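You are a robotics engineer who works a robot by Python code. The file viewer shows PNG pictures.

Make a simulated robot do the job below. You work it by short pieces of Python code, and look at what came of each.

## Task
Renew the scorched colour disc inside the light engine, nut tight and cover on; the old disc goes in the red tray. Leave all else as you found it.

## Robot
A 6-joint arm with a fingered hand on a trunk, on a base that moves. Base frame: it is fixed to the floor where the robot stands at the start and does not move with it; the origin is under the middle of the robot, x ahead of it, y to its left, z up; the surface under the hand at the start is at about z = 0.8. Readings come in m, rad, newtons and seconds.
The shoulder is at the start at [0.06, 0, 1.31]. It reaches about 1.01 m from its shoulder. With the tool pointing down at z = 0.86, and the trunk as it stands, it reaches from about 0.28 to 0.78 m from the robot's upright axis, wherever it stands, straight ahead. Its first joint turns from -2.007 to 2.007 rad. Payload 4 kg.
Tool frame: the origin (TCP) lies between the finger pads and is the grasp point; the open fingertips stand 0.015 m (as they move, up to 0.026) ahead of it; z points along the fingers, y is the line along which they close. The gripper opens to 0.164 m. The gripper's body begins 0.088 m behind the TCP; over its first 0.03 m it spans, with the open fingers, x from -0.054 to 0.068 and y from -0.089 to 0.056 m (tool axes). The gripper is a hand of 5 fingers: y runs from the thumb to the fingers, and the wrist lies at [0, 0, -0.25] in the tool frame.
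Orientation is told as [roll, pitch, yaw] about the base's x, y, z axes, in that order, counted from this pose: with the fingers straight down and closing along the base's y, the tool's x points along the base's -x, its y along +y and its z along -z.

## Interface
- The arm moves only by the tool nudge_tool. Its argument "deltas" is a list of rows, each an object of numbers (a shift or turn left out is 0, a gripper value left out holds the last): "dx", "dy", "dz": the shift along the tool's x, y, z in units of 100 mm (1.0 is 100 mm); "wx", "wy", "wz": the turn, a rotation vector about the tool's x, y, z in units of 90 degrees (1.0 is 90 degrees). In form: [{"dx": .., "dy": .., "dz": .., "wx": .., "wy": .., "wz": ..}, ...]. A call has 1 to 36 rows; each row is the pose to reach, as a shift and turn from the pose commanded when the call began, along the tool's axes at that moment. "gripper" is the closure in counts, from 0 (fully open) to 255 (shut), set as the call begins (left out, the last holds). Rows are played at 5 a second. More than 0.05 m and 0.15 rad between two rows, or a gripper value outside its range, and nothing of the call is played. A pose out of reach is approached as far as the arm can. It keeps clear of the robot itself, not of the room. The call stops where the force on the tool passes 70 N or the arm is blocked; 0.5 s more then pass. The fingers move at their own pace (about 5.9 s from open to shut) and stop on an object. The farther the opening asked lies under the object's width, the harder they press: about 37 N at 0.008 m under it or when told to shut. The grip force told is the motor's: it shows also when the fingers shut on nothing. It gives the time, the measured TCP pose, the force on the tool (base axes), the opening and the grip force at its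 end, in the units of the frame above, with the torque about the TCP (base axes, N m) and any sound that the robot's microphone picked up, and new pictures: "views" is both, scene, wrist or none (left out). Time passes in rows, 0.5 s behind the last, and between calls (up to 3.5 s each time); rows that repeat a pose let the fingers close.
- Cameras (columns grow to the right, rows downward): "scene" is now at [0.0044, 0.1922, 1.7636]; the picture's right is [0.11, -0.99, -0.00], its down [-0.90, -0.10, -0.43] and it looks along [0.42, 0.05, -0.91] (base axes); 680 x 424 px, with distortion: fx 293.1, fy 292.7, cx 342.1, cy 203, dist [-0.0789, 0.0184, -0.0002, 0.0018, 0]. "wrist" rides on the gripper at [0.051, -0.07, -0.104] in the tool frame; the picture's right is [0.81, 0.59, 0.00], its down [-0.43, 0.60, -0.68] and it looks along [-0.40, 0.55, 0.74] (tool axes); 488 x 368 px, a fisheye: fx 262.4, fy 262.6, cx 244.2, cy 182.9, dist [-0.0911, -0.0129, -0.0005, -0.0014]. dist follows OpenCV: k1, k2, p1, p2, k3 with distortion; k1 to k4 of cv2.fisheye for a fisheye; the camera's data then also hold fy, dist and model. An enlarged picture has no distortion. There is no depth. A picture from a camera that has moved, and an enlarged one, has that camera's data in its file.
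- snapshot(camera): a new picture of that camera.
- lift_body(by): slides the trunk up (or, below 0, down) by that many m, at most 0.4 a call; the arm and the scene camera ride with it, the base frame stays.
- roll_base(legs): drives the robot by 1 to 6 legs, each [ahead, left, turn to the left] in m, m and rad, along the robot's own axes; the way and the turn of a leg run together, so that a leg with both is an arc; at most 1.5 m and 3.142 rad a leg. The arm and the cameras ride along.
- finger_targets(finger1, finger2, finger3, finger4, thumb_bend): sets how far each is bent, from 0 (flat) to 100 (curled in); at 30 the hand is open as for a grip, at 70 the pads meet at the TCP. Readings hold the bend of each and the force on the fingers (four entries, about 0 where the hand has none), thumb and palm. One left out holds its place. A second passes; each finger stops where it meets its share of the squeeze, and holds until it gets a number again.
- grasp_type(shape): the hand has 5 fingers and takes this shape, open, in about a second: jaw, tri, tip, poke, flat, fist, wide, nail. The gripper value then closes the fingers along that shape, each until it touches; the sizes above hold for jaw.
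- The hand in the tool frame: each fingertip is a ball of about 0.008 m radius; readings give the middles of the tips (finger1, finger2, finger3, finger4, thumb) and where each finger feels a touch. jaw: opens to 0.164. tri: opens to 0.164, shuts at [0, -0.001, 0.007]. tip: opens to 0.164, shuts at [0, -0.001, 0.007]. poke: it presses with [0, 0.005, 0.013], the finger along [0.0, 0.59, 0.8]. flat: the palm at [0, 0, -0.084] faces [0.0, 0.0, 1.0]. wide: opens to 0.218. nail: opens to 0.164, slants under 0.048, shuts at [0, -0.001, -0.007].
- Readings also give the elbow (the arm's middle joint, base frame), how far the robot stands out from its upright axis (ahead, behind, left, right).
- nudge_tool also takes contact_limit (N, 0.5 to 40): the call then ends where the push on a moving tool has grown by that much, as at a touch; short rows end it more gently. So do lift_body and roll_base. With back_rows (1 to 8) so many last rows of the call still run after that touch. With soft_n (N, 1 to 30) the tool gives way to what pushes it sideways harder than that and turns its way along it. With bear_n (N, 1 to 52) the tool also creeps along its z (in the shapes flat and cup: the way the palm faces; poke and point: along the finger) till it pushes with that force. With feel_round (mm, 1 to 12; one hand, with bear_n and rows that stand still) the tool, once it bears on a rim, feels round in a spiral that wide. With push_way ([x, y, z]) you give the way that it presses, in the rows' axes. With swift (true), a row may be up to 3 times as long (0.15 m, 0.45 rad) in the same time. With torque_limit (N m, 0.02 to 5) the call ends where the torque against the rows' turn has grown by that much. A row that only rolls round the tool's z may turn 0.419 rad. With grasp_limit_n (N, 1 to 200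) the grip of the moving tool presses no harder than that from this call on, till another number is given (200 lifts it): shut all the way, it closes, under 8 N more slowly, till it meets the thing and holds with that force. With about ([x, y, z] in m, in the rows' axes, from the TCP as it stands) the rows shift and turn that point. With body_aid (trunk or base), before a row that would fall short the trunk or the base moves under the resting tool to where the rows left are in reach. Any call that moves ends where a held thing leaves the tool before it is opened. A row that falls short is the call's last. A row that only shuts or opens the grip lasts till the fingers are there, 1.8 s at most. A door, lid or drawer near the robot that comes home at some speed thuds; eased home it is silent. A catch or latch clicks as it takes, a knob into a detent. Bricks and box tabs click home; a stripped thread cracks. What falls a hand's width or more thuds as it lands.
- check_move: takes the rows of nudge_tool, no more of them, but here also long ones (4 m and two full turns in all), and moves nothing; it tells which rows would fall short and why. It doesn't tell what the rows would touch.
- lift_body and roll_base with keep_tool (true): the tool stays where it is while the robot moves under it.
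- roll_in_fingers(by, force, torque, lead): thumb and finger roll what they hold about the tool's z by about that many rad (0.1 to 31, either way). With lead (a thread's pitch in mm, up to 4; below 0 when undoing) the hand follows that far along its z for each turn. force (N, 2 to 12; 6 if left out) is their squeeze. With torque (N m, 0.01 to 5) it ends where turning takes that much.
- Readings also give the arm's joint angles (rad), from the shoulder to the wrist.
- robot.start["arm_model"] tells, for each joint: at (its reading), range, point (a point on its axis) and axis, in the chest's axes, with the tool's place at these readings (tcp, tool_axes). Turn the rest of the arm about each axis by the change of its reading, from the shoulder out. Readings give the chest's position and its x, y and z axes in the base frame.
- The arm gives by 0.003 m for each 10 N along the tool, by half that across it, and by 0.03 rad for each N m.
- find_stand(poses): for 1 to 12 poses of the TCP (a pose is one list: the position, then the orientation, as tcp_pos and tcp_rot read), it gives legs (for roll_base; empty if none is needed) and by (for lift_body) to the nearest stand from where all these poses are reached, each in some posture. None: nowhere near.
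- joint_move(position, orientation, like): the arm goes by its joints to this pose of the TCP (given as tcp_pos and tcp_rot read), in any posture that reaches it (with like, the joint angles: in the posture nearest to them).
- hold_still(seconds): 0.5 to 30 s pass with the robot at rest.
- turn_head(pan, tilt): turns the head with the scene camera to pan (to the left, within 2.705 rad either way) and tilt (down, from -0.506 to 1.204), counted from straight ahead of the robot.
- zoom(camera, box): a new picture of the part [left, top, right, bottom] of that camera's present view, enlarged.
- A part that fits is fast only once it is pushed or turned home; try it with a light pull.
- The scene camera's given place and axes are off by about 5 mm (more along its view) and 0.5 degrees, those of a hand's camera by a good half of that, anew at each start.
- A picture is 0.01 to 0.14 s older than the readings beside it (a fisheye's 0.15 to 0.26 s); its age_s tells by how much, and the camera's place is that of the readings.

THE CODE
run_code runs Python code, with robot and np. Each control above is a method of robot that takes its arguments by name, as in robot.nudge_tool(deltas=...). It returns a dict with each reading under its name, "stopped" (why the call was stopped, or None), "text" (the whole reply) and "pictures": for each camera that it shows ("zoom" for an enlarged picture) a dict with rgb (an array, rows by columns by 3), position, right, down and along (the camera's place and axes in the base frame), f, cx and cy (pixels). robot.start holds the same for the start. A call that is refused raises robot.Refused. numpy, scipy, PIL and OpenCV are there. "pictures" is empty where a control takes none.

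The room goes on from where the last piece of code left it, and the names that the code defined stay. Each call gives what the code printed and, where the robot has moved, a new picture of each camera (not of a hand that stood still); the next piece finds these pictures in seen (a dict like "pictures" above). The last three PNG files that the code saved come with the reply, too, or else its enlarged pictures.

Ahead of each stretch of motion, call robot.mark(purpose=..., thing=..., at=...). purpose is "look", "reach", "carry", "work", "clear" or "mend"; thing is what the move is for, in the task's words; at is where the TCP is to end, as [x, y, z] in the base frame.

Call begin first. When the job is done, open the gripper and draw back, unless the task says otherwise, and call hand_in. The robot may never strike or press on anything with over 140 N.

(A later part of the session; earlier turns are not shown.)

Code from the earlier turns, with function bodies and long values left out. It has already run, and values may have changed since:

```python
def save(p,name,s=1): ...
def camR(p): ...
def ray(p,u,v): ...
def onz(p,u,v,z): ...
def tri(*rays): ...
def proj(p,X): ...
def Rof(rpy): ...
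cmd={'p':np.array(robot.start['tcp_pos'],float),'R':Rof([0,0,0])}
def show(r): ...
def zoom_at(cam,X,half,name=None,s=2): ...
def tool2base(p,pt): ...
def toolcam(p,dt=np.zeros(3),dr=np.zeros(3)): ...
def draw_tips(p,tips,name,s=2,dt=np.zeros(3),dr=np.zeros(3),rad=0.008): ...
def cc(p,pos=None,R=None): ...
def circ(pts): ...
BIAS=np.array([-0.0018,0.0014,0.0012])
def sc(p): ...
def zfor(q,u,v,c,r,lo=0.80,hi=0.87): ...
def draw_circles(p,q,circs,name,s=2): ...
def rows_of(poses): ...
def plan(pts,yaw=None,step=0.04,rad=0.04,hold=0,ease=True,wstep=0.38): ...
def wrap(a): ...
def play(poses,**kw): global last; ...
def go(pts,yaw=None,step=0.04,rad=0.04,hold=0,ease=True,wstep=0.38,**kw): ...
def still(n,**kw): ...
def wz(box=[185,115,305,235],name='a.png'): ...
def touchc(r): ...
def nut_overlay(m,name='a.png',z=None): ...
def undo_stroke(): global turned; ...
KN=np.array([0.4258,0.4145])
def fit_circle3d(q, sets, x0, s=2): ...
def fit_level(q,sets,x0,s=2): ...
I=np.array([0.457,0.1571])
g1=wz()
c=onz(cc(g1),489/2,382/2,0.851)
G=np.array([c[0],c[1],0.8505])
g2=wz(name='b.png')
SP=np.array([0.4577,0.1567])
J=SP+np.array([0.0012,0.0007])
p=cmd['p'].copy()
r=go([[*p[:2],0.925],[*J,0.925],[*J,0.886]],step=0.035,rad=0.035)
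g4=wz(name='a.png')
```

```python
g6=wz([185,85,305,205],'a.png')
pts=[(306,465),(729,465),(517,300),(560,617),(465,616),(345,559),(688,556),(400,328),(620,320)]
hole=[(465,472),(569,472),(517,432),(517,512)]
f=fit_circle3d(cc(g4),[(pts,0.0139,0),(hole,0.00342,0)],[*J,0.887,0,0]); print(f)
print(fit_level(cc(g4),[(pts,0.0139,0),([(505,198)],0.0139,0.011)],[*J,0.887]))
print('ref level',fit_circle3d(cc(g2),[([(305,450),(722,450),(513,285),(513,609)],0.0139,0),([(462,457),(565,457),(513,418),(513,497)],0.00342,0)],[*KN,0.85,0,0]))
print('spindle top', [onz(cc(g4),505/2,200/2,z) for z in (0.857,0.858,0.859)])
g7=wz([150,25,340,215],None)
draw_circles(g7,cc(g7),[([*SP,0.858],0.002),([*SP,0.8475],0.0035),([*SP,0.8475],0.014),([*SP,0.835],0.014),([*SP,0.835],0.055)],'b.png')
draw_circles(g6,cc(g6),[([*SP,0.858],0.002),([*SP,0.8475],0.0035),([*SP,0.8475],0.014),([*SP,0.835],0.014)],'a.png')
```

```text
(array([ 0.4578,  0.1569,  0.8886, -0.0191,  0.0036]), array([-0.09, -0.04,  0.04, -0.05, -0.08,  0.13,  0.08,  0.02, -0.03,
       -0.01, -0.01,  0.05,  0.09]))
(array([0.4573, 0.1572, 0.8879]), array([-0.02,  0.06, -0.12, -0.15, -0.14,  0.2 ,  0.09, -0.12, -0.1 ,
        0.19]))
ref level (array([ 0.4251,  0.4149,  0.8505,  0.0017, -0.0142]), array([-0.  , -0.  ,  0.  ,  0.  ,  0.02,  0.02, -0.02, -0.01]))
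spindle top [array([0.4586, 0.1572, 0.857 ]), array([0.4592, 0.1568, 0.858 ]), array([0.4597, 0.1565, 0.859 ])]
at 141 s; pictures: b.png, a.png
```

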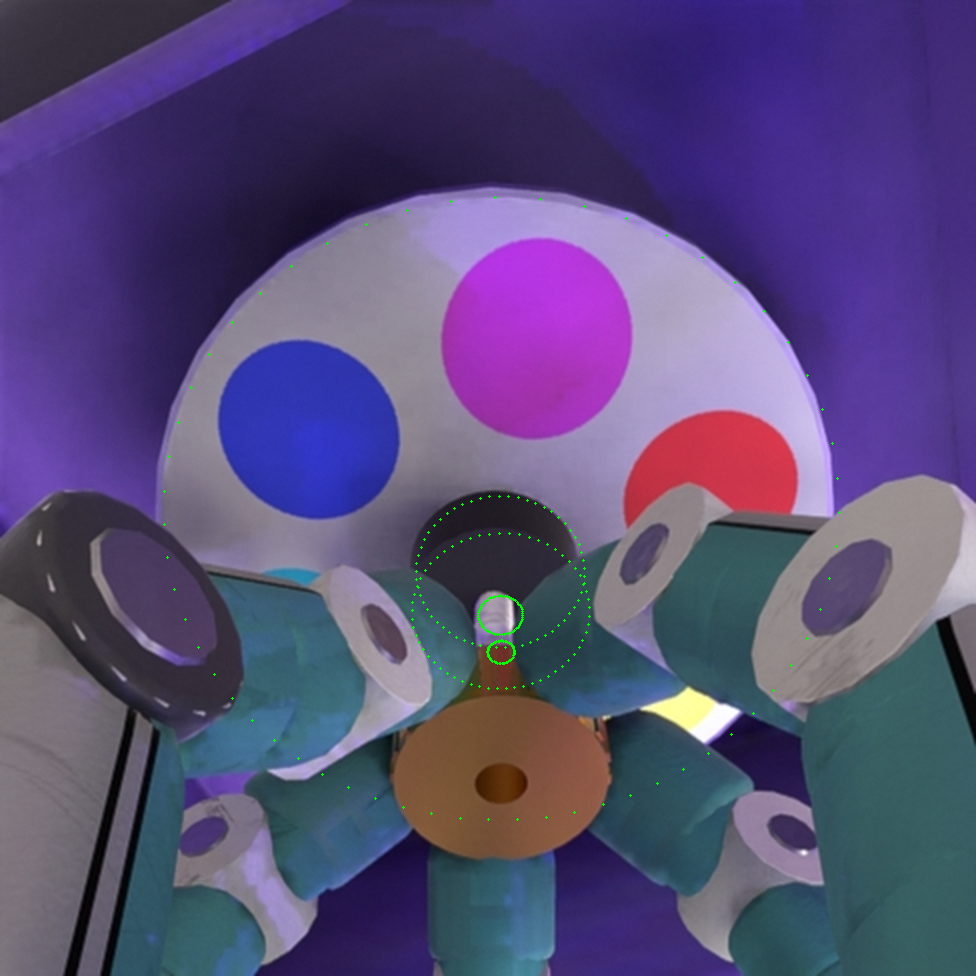

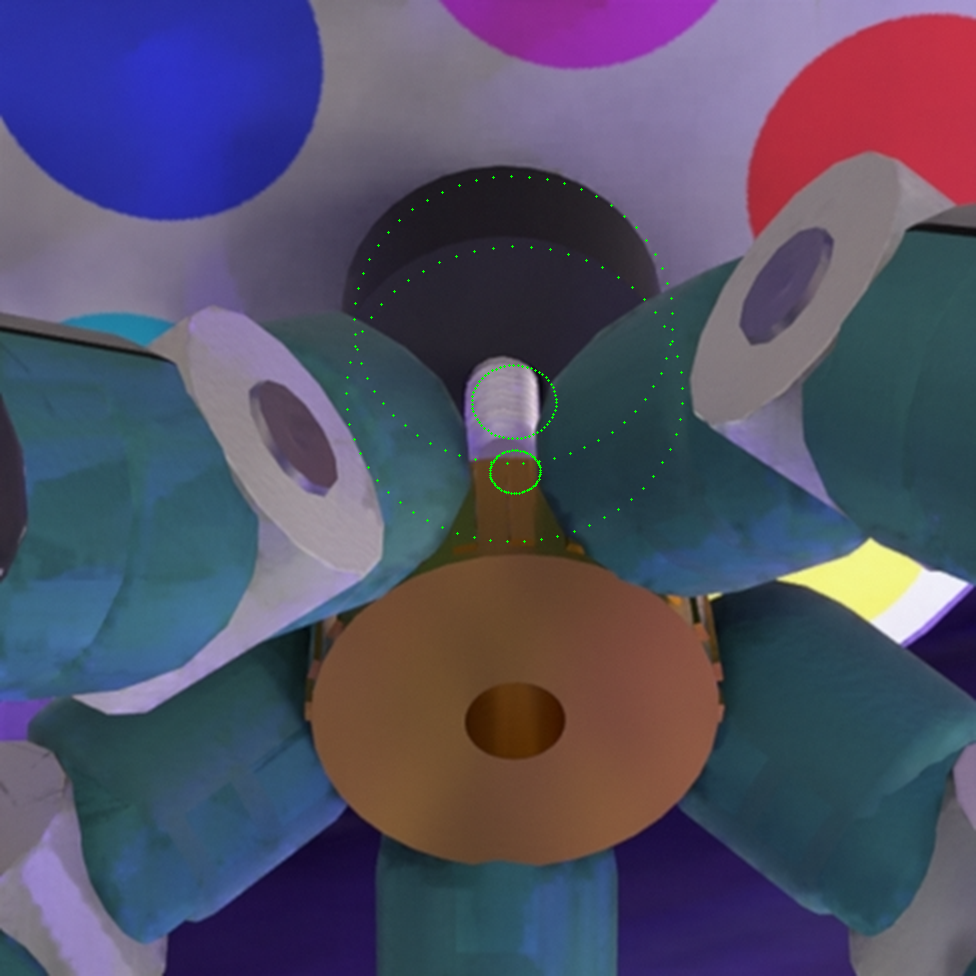

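```python
J=np.array([0.4593,0.1574])
robot.mark(purpose='carry',thing='nut',at=[*J,0.865])
r=go([[*J,0.876],[*J,0.860]],step=0.0016,rad=0.002,ease=False,contact_limit=3.5)
touchc(r)
g6=wz([185,85,305,205],'a.png')
draw_circles(g6,cc(g6),[([*SP,0.8675],0.014),([*SP,0.8675],0.0035),([*SP,0.8475],0.014),([*SP,0.835],0.014)],'a.png')
g8=wz(name='b.png')
```

```text
{'stopped': "stopped in row 17: the force on the tool changed by as much as was asked; the commanded pose now lies on the row's line, as far along as the tool got", 'time_s': 144.9, 'tcp_pos': [0.4576, 0.1594, 0.8655], 'tcp_rot': [0.003, 0.002, 1.648], 'force': [-0.7, 0.8, 0.2], 'torque': [0.0, 0.05, 0.0], 'width': 0.0257, 'grasp_force': 15.0, 'finger forces': [10.9, 15.8, 10.7, 12.6, 11.7, 0.0]}
   > touch: [[0.0126, -0.0037, 0.0044], [0.0079, 0.0114, 0.0065], [-0.0079, 0.0121, 0.0042], [-0.0119, -0.0026, 0.0049], [0.0011, -0.0117, 0.0051]]
   > joints allow a turn about the tool's z of: [5.76, -0.175]
   > stopped in row 17: the force on the tool changed by as much as was asked; the commanded pose now lies on the row's line, as far along as the tool got
   rows 17 cmd [0.4593 0.1574 0.8643] 1.65 meas-cmd [0.0001 0.0006 0.    ] -0.004
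touch circle [0.0003 0.0013 0.0131] tips [0.0006 0.0011 0.0185] base [0.4581 0.1569 0.8643]
at 145 s; pictures: scene, wrist, a.png, b.png
```

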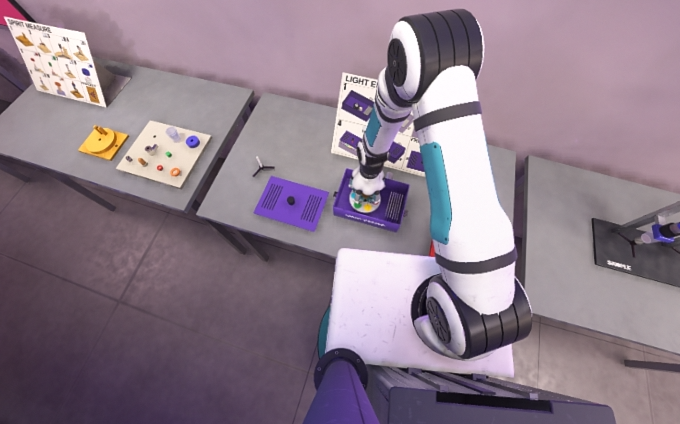

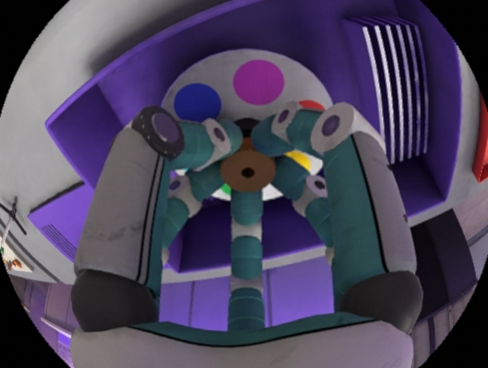

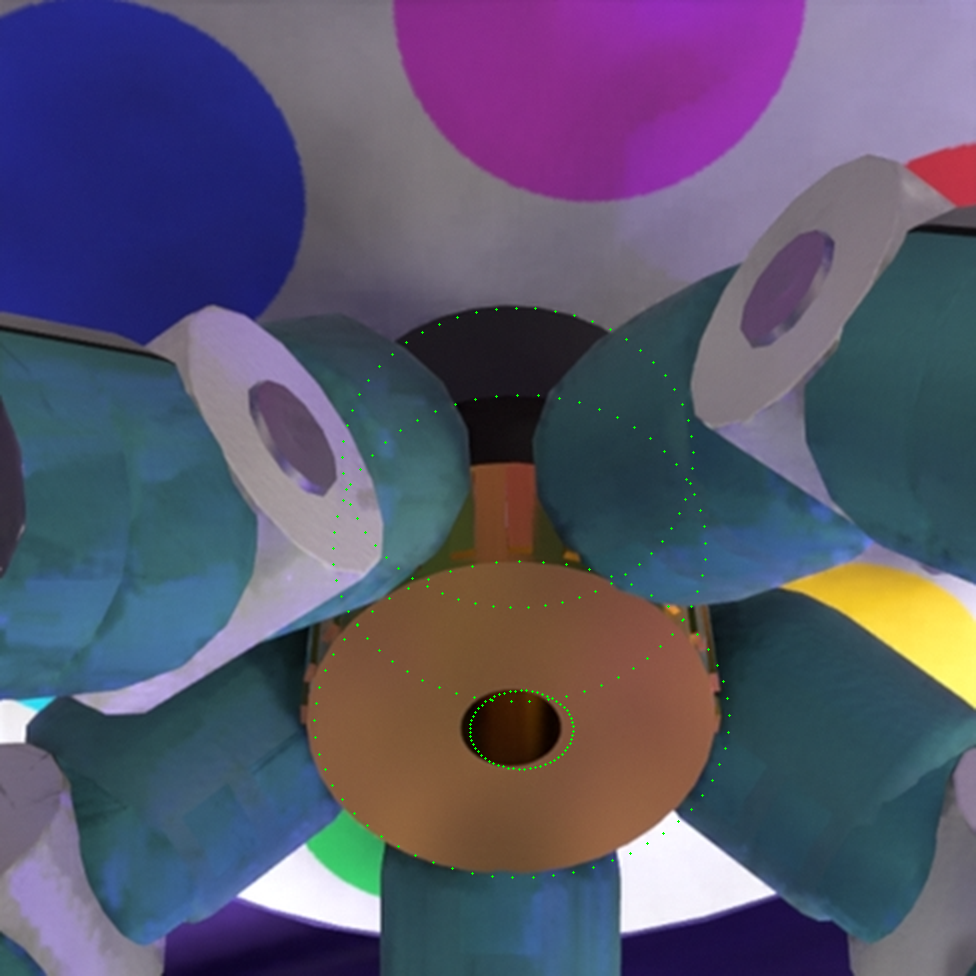

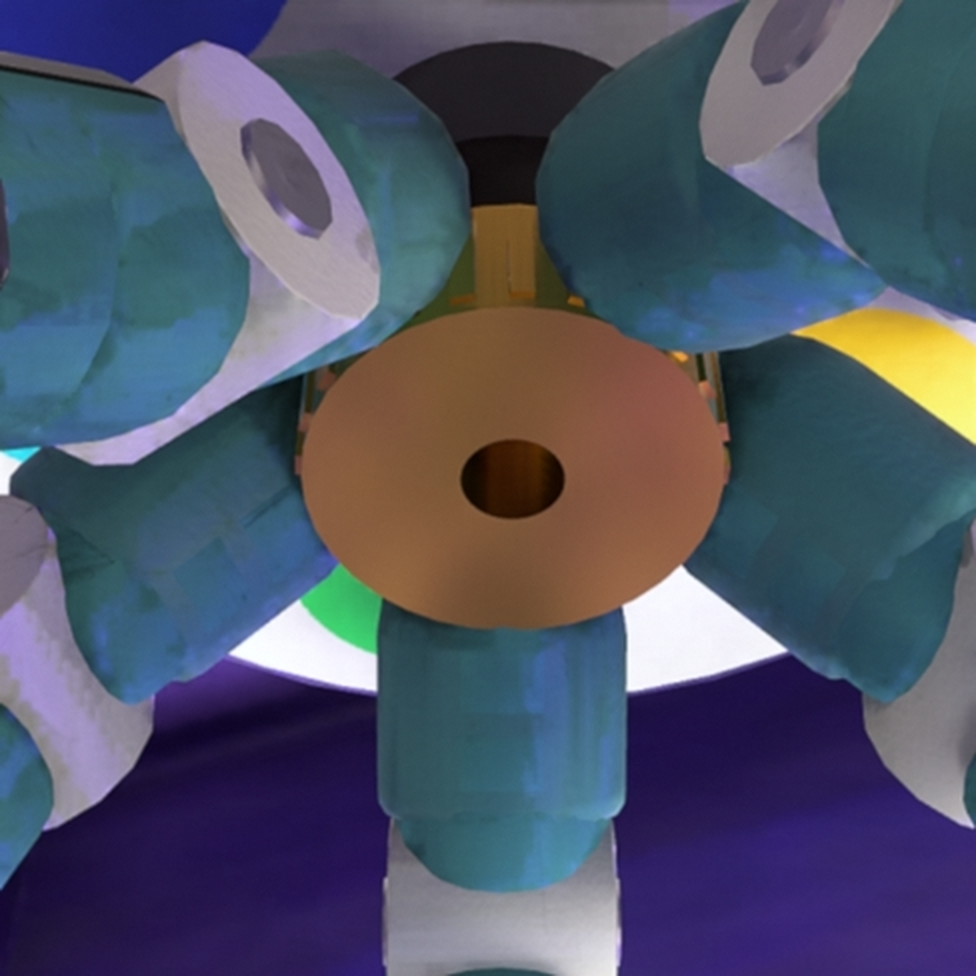

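```python
ab=np.array([0.0004,0.0011,0])
A=cmd['p']+cmd['R']@ab
robot.mark(purpose='work',thing='nut',at=[*SP,0.8635])
try:
    r=go([cmd['p'].copy()],yaw=-4.05,wstep=0.3,bear_n=2.5,torque_limit=0.3,about=list(ab))
except robot.Refused as e:
    print(e)
    r=go([cmd['p'].copy()],yaw=-3.6,wstep=0.149,ease=False,bear_n=2.5,torque_limit=0.3,about=list(ab))
cmd['p'][:2]=(A-cmd['R']@ab)[:2]
touchc(r)
on=1.65-cmd['yaw']; print(on)
g8=wz(name='b.png')
```

```text
{'stopped': None, 'time_s': 150.0, 'tcp_pos': [0.4578, 0.159, 0.8651], 'tcp_rot': [0.003, -0.002, 2.231], 'force': [-2.4, 0.3, 2.3], 'torque': [0.02, 0.02, 0.05], 'width': 0.0252, 'grasp_force': 15.4, 'finger forces': [11.3, 15.4, 11.6, 13.1, 11.6, 0.0]}
   > touch: [[0.013, -0.004, 0.0038], [0.0073, 0.0118, 0.0064], [-0.0081, 0.0121, 0.0039], [-0.0118, -0.0041, 0.006], [0.0017, -0.0121, 0.0057]]
   > joints allow a turn about the tool's z of: [0.175, -5.76]
   rows 22 cmd [0.4593 0.1574 0.8639] -4.05 meas-cmd [0.0003 0.0002 0.    ] -0.004
touch circle [0.0002 0.0011 0.0134] tips [-0.0003  0.0009  0.0184] base [0.4581 0.1573 0.8639]
5.6999999999999975
at 150 s; pictures: scene, wrist, b.png
```

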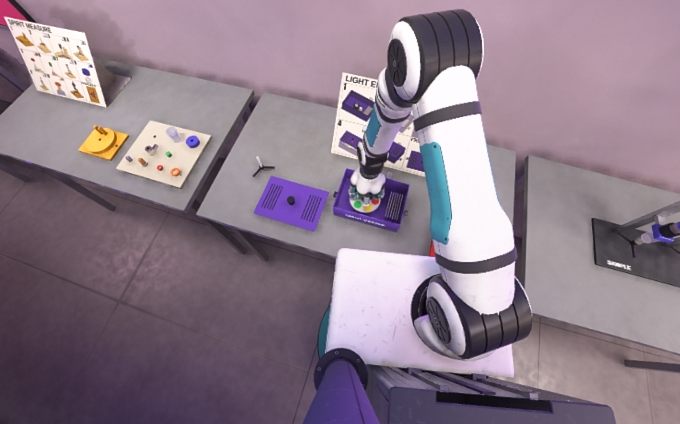

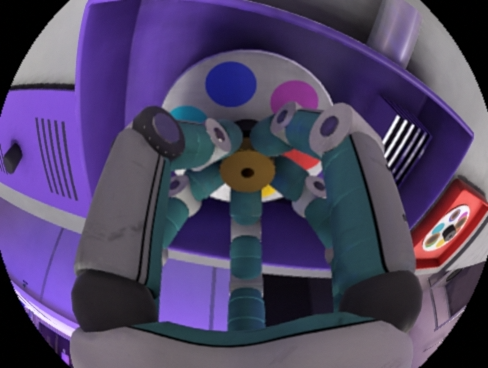

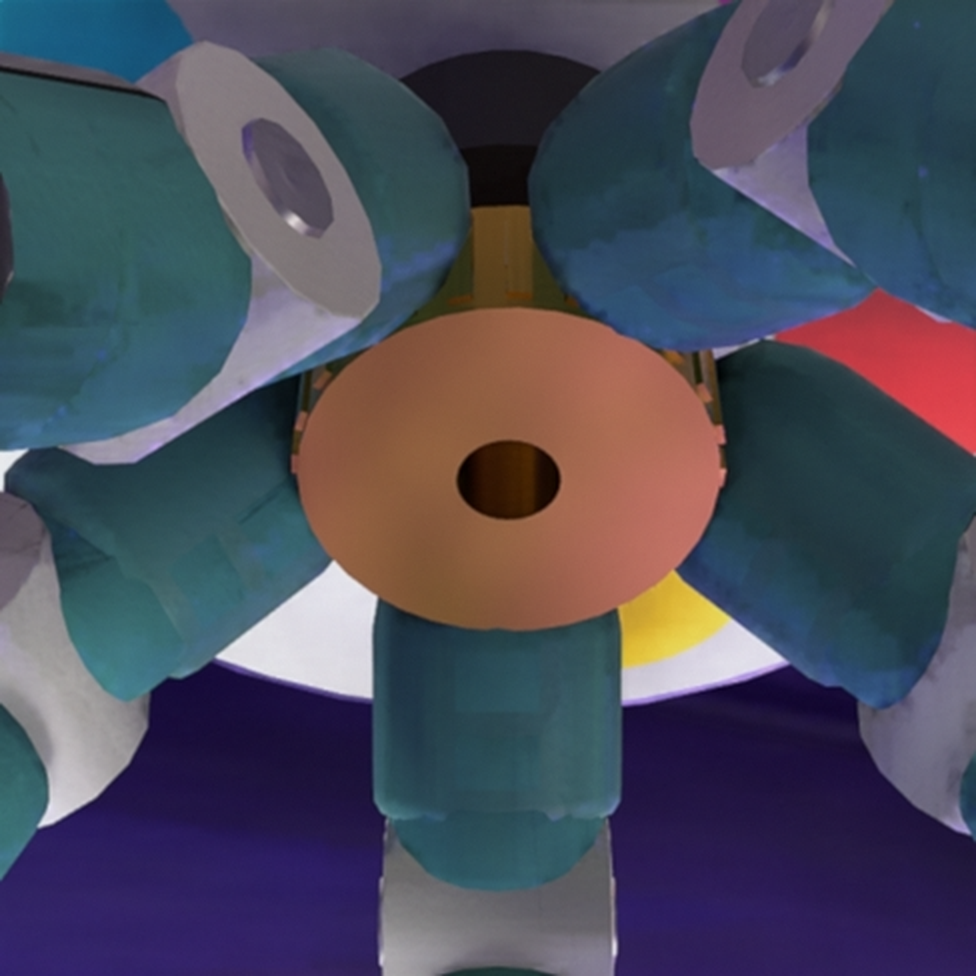

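```python
SP=np.array([0.4577,0.1569])
def on_stroke(tl=0.25,to=-4.05,ws=0.41):
    global on
    z=0.8625+(27-on)/(2*np.pi)*0.001
    p=np.array([*SP,z])
    robot.mark(purpose='work',thing='nut',at=[*SP,z-0.001])
    p0=cmd['p'].copy(); cmd['p']=p; P=plan([p],yaw=1.65,wstep=0.41); cmd['p']=p0
    r=play([(p0,cmd['yaw']),(p,cmd['yaw'])]+P,gripper=196)
    wz(name='b.png')
    P=plan([p],yaw=to,wstep=ws)
    cmd['p'][2]+=0.5*(r['tcp_pos'][2]-BIAS[2]-z)
    r=play([(p,cmd['yaw'])]*3+P,gripper=240,bear_n=1.5,torque_limit=tl)
    cmd['p'][2]-=0.0005
    on+=1.65-cmd['yaw']
    touchc(r); print('on',on)
    wz(name='a.png')
    return r
cmd['p'][2]-=0.0007
for i in range(2):
    r=on_stroke()
    if r['stopped']: break
```

```text
{'stopped': None, 'time_s': 155.2, 'tcp_pos': [0.4555, 0.157, 0.8664], 'tcp_rot': [0.004, 0.006, 1.648], 'force': [0.5, 0.2, -0.7], 'torque': [-0.01, -0.03, 0.01], 'width': 0.0386, 'grasp_force': 0.1, 'finger forces': [0.0, 0.0, 0.0, 0.0, 0.1, 0.1]}
   > joints allow a turn about the tool's z of: [5.76, -0.175]
   rows 19 cmd [0.4577 0.1569 0.8659] 1.65 meas-cmd [-0.0004 -0.0013 -0.0007] -0.004
{'stopped': None, 'time_s': 162.6, 'tcp_pos': [0.4559, 0.1593, 0.8645], 'tcp_rot': [0.0, 0.0, 2.23], 'force': [-0.9, 1.3, 2.6], 'torque': [-0.02, -0.02, 0.02], 'width': 0.0207, 'grasp_force': 15.2, 'finger forces': [14.6, 15.2, 16.0, 12.7, 16.9, 0.0]}
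   > touch: [[0.013, -0.0053, 0.0057], [0.0081, 0.0109, 0.0054], [-0.0066, 0.0112, 0.0071], [-0.0124, -0.0037, 0.0056], [0.0014, -0.012, 0.0072]]
   > joints allow a turn about the tool's z of: [0.175, -5.76]
   rows 20 cmd [0.4577 0.1569 0.8633] -4.05 meas-cmd [0.    0.001 0.   ] -0.005
touch circle [0.0006 0.0004 0.0131] tips [0.0004 0.0002 0.0181] base [0.4578 0.1564 0.8628]
on 11.399999999999997
{'stopped': None, 'time_s': 167.6, 'tcp_pos': [0.4575, 0.1593, 0.8665], 'tcp_rot': [0.003, 0.003, 1.647], 'force': [-0.1, 0.4, 0.6], 'torque': [0.04, 0.01, 0.0], 'width': 0.039, 'grasp_force': 0.0, 'finger forces': [0.0, 0.1, 0.0, 0.0, 0.1, 0.0]}
   > joints allow a turn about the tool's z of: [5.76, -0.175]
   rows 19 cmd [0.4577 0.1569 0.865 ] 1.65 meas-cmd [0.0016 0.001  0.0003] -0.005
{'stopped': None, 'time_s': 175.0, 'tcp_pos': [0.4568, 0.1569, 0.8629], 'tcp_rot': [0.0, -0.002, 2.232], 'force': [0.4, 0.6, 3.0], 'torque': [0.0, -0.02, 0.07], 'width': 0.0264, 'grasp_force': 14.5, 'finger forces': [12.7, 11.7, 12.9, 12.3, 13.9, 0.0]}
   > touch: [[0.0115, -0.0052, 0.0046], [0.008, 0.011, 0.005], [-0.0068, 0.0107, 0.0056], [-0.0123, -0.0056, 0.0044], [-0.0003, -0.0134, 0.0053]]
   > joints allow a turn about the tool's z of: [0.175, -5.76]
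   rows 20 cmd [0.4577 0.1569 0.8617] -4.05 meas-cmd [ 0.0009 -0.0014  0.    ] -0.003
touch circle [-0.0001 -0.0001  0.0132] tips [-0.      0.0005  0.0183] base [0.4575 0.1568 0.8612]
on 17.099999999999994
at 175 s; pictures: scene, wrist, b.png, a.png
```

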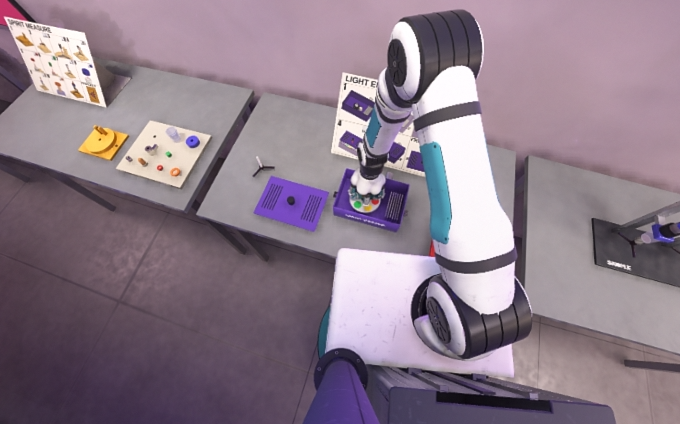

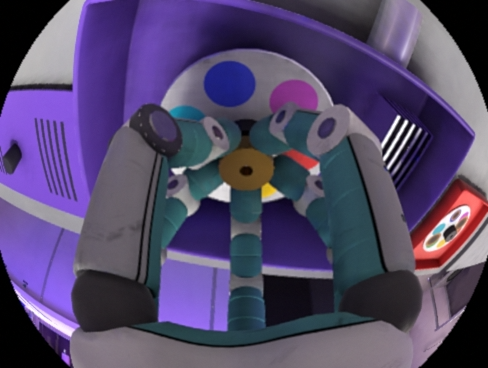

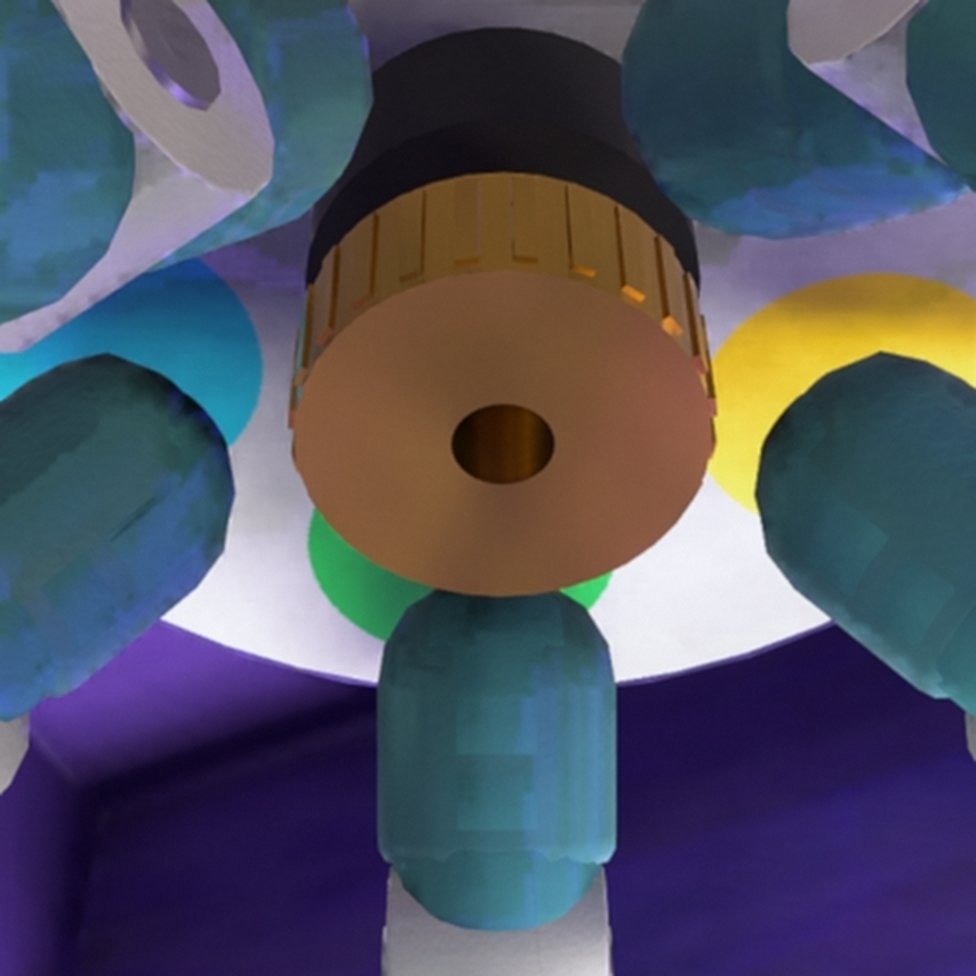

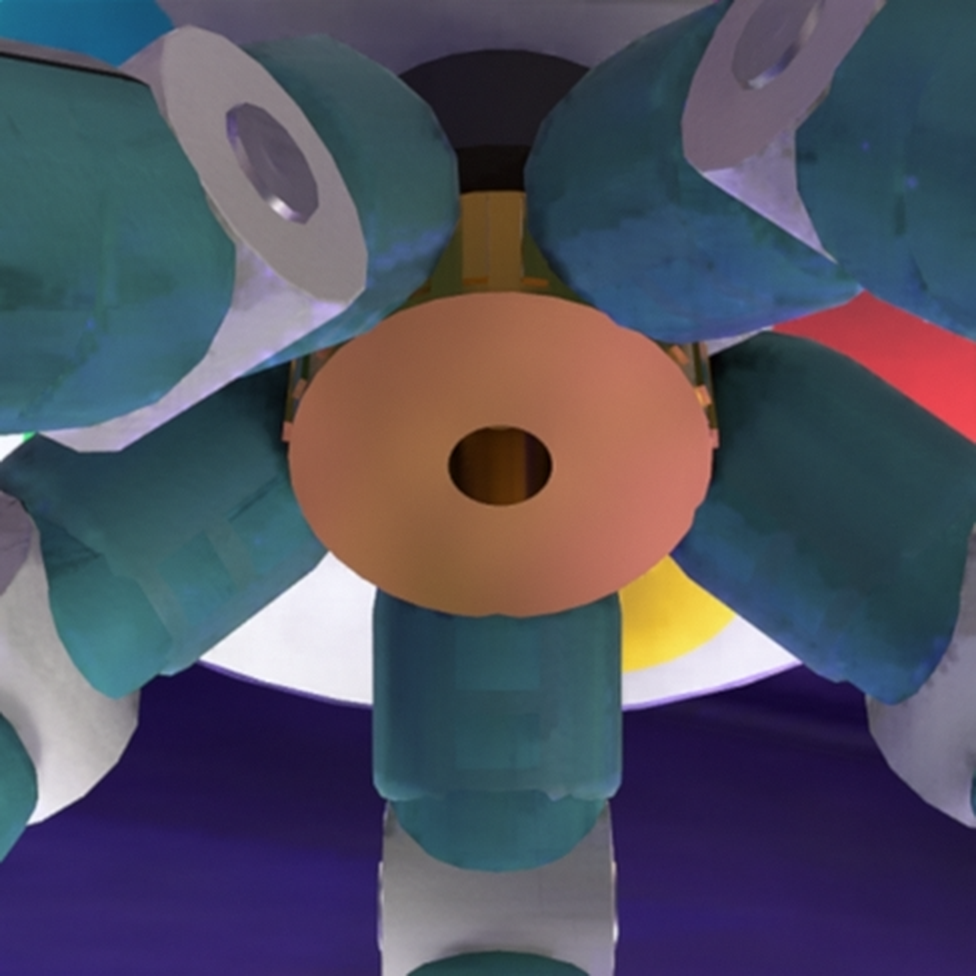

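```python
r=on_stroke(tl=0.2,ws=0.33)
```

```text
{'stopped': None, 'time_s': 180.1, 'tcp_pos': [0.4569, 0.1579, 0.8653], 'tcp_rot': [0.0, 0.007, 1.657], 'force': [-0.2, -0.2, 0.2], 'torque': [-0.02, -0.02, 0.0], 'width': 0.0379, 'grasp_force': 0.1, 'finger forces': [0.0, 0.0, 0.0, 0.0, 0.1, 0.0]}
   > joints allow a turn about the tool's z of: [5.76, -0.175]
   rows 19 cmd [0.4577 0.1569 0.8641] 1.65 meas-cmd [ 0.001  -0.0004  0.    ] 0.005
{'stopped': None, 'time_s': 186.4, 'tcp_pos': [0.4569, 0.1589, 0.8628], 'tcp_rot': [0.003, -0.002, 2.228], 'force': [-1.0, 2.1, 2.5], 'torque': [0.01, -0.01, -0.02], 'width': 0.0223, 'grasp_force': 14.6, 'finger forces': [14.2, 12.8, 14.2, 14.3, 12.9, 0.0]}
   > touch: [[0.0127, -0.0031, 0.0055], [0.0058, 0.012, 0.0052], [-0.0096, 0.0103, 0.0062], [-0.0104, -0.0049, 0.0056], [0.0, -0.0127, 0.0063]]
   > joints allow a turn about the tool's z of: [0.175, -5.76]
   rows 24 cmd [0.4577 0.1569 0.8616] -4.05 meas-cmd [0.001  0.0006 0.    ] -0.007
touch circle [0.0003 0.0008 0.013 ] tips [ 0.0002 -0.0004  0.0183] base [0.4577 0.1566 0.8611]
on 22.799999999999997
at 186 s; pictures: scene, wrist, b.png, a.png
```

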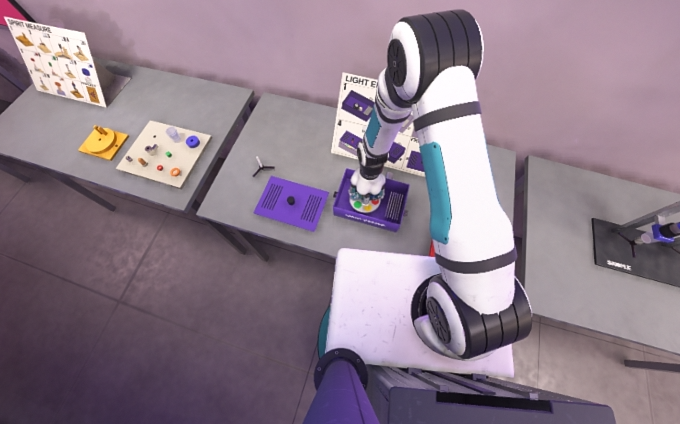

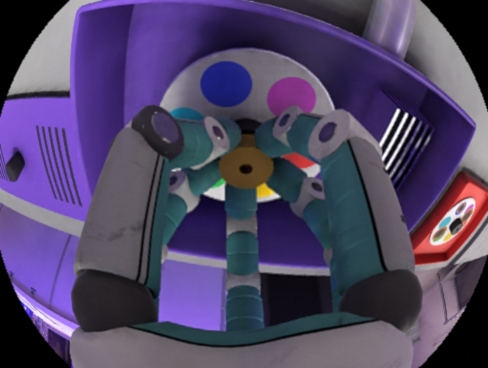

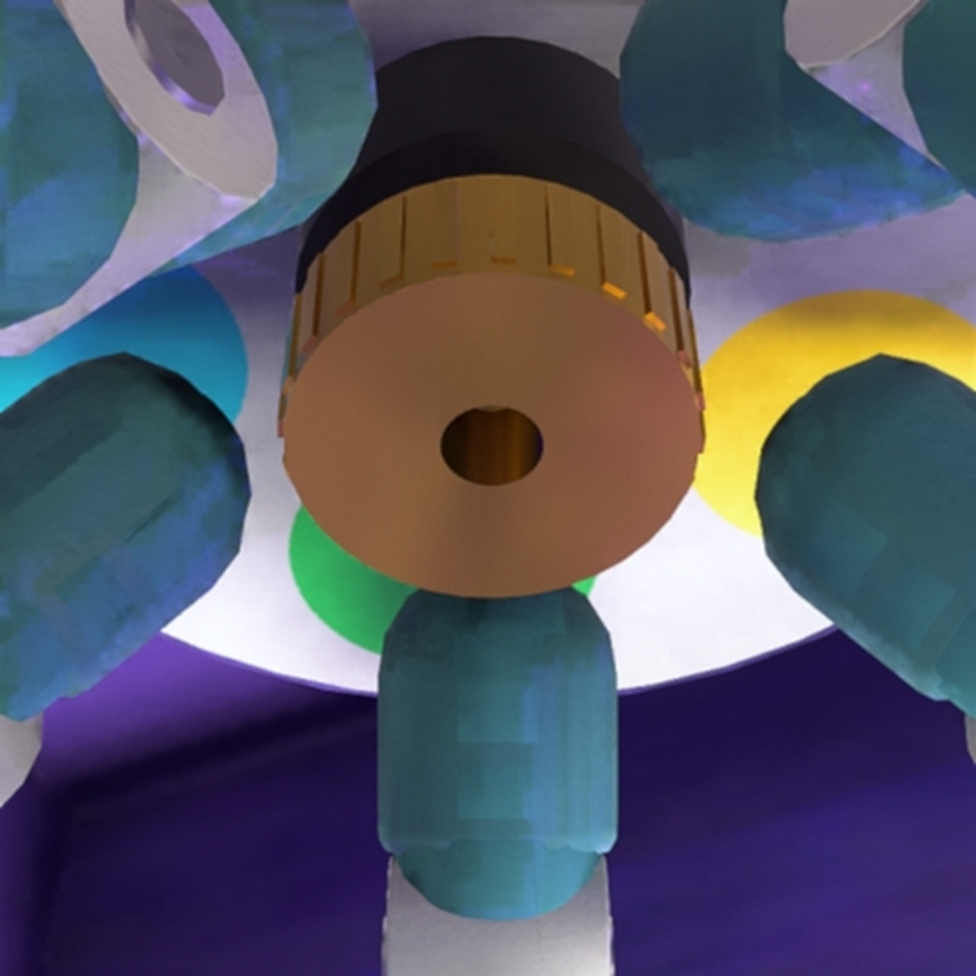

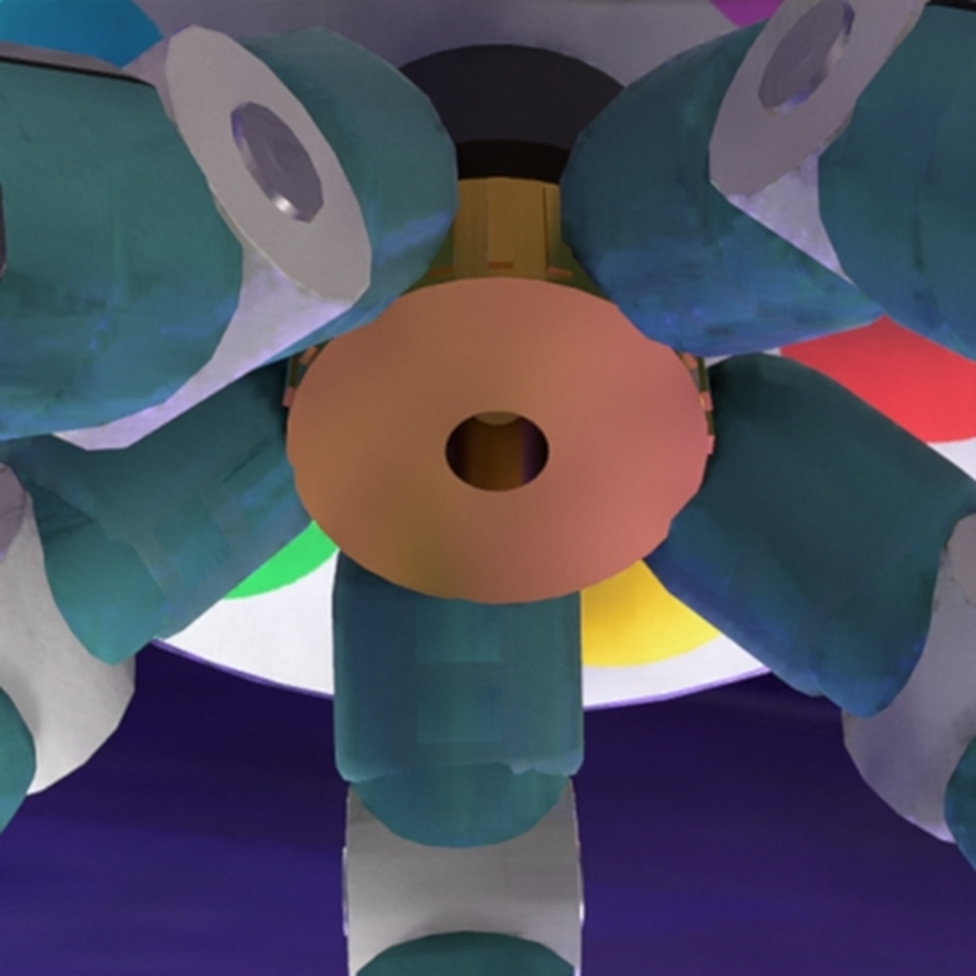

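```python
r=on_stroke(tl=0.15,to=-2.7,ws=0.149)
```

```text
{'stopped': None, 'time_s': 191.6, 'tcp_pos': [0.457, 0.158, 0.8644], 'tcp_rot': [0.007, 0.005, 1.652], 'force': [-0.8, 0.0, -1.5], 'torque': [0.0, 0.02, -0.02], 'width': 0.0378, 'grasp_force': 0.1, 'finger forces': [0.1, 0.0, 0.1, 0.0, 0.1, 0.1]}
   > joints allow a turn about the tool's z of: [5.76, -0.175]
   rows 19 cmd [0.4577 0.1569 0.8632] 1.65 meas-cmd [ 0.0011 -0.0003  0.    ] 0.0
{'stopped': 'stopped in row 28: the torque grew by the amount asked; the commanded pose is now the measured one', 'time_s': 198.4, 'tcp_pos': [0.4551, 0.1586, 0.864], 'tcp_rot': [-0.003, -0.004, -1.621], 'force': [0.1, 2.7, 0.2], 'torque': [-0.04, -0.01, 0.17], 'width': 0.021, 'grasp_force': 14.8, 'finger forces': [14.0, 15.4, 16.0, 15.5, 16.2, 0.1]}
   > touch: [[0.0131, -0.0056, 0.0064], [0.008, 0.0112, 0.0069], [-0.0077, 0.0113, 0.008], [-0.013, -0.0042, 0.0057], [-0.001, -0.0127, 0.0061]]
   > joints allow a turn about the tool's z of: [2.618, -3.491]
   > stopped in row 28: the torque grew by the amount asked; the commanded pose is now the measured one
   rows 36 cmd [0.4577 0.1569 0.8628] -1.623 meas-cmd [-0.0008  0.0003  0.    ] 0.0
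touch circle [0.0003 0.0003 0.0136] tips [0.     0.0005 0.0181] base [0.4581 0.157  0.8623]
on 26.072999999999997
at 198 s; pictures: scene, wrist, b.png, a.png
```

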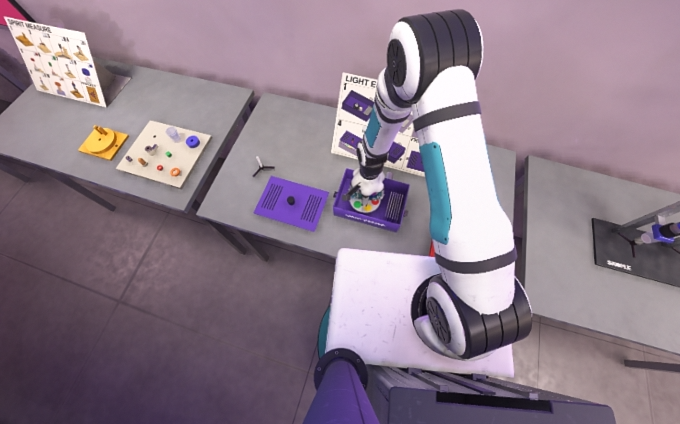

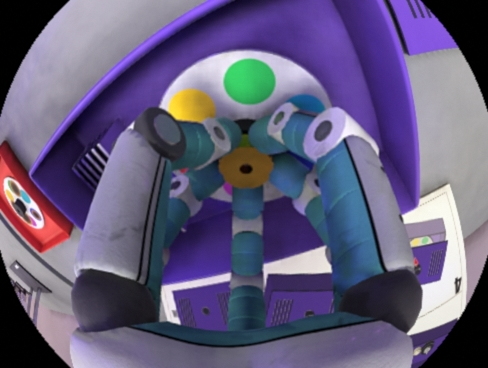

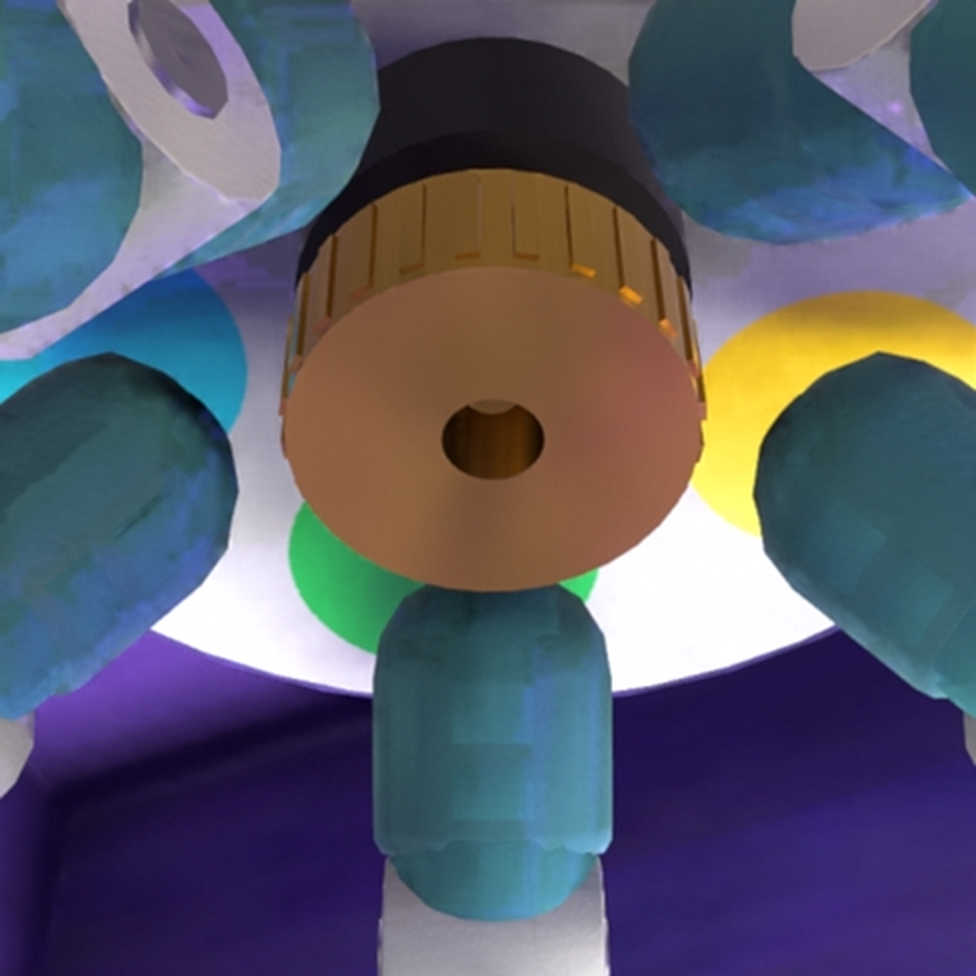

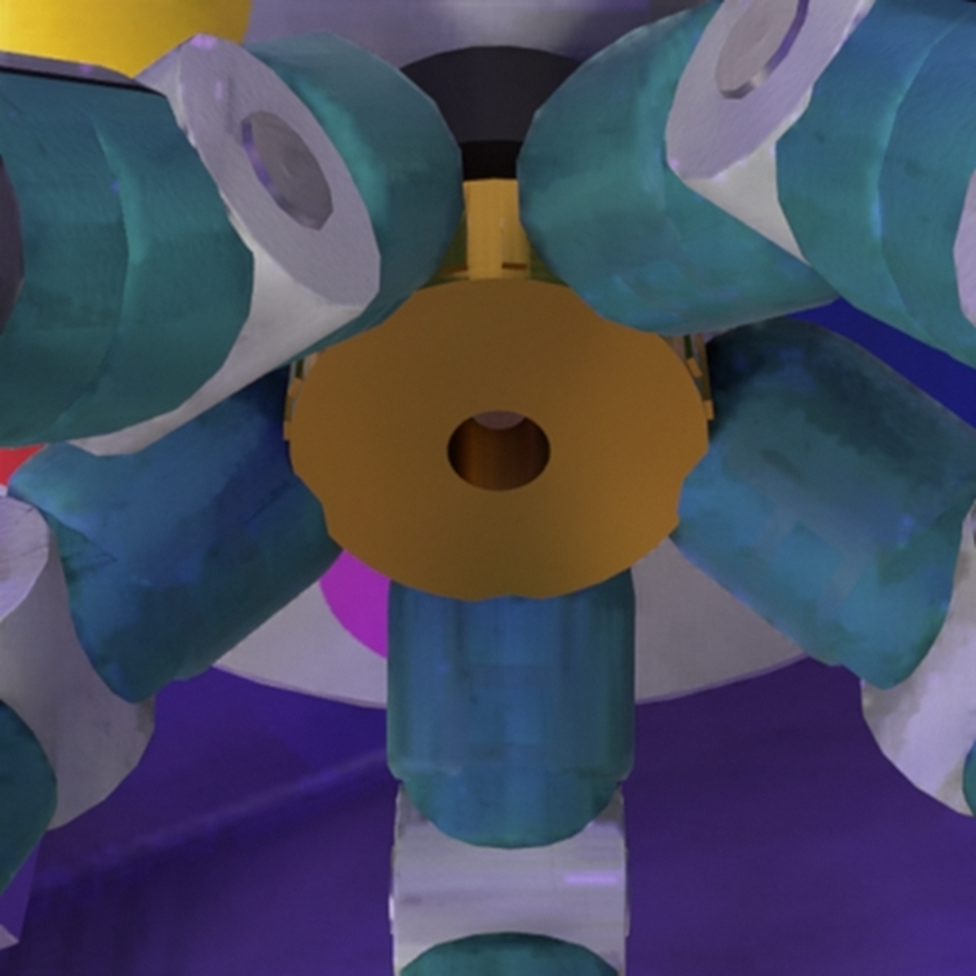

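```python
u0=wz([215,125,280,190],'b.png')
robot.mark(purpose='work',thing='nut',at=list(cmd['p']))
y0=cmd['yaw']
r=go([cmd['p'].copy()],yaw=y0-0.8,wstep=0.04,ease=False,torque_limit=0.15)
print(y0-cmd['yaw'])
u1=wz([215,125,280,190],'a.png')
```

```text
{'stopped': 'stopped in row 7: the torque grew by the amount asked; the commanded pose is now the measured one', 'time_s': 200.9, 'tcp_pos': [0.4552, 0.1587, 0.8641], 'tcp_rot': [-0.001, -0.004, -1.821], 'force': [-0.4, 2.1, -0.4], 'torque': [-0.04, 0.03, 0.31], 'width': 0.0206, 'grasp_force': 15.2, 'finger forces': [12.7, 15.0, 14.3, 16.1, 15.8, 0.0]}
   > touch: [[0.0123, -0.0045, 0.0065], [0.0085, 0.0115, 0.0065], [-0.008, 0.0101, 0.0071], [-0.0112, -0.0053, 0.0065], [-0.0007, -0.013, 0.007]]
   > joints allow a turn about the tool's z of: [2.269, -3.665]
   > stopped in row 7: the torque grew by the amount asked; the commanded pose is now the measured one
   rows 21 cmd [0.4577 0.1569 0.8623] -1.823 meas-cmd [-0.0007  0.0004  0.0006] 0.0
0.19999999999999996
at 201 s; pictures: scene, wrist, b.png, a.png
```

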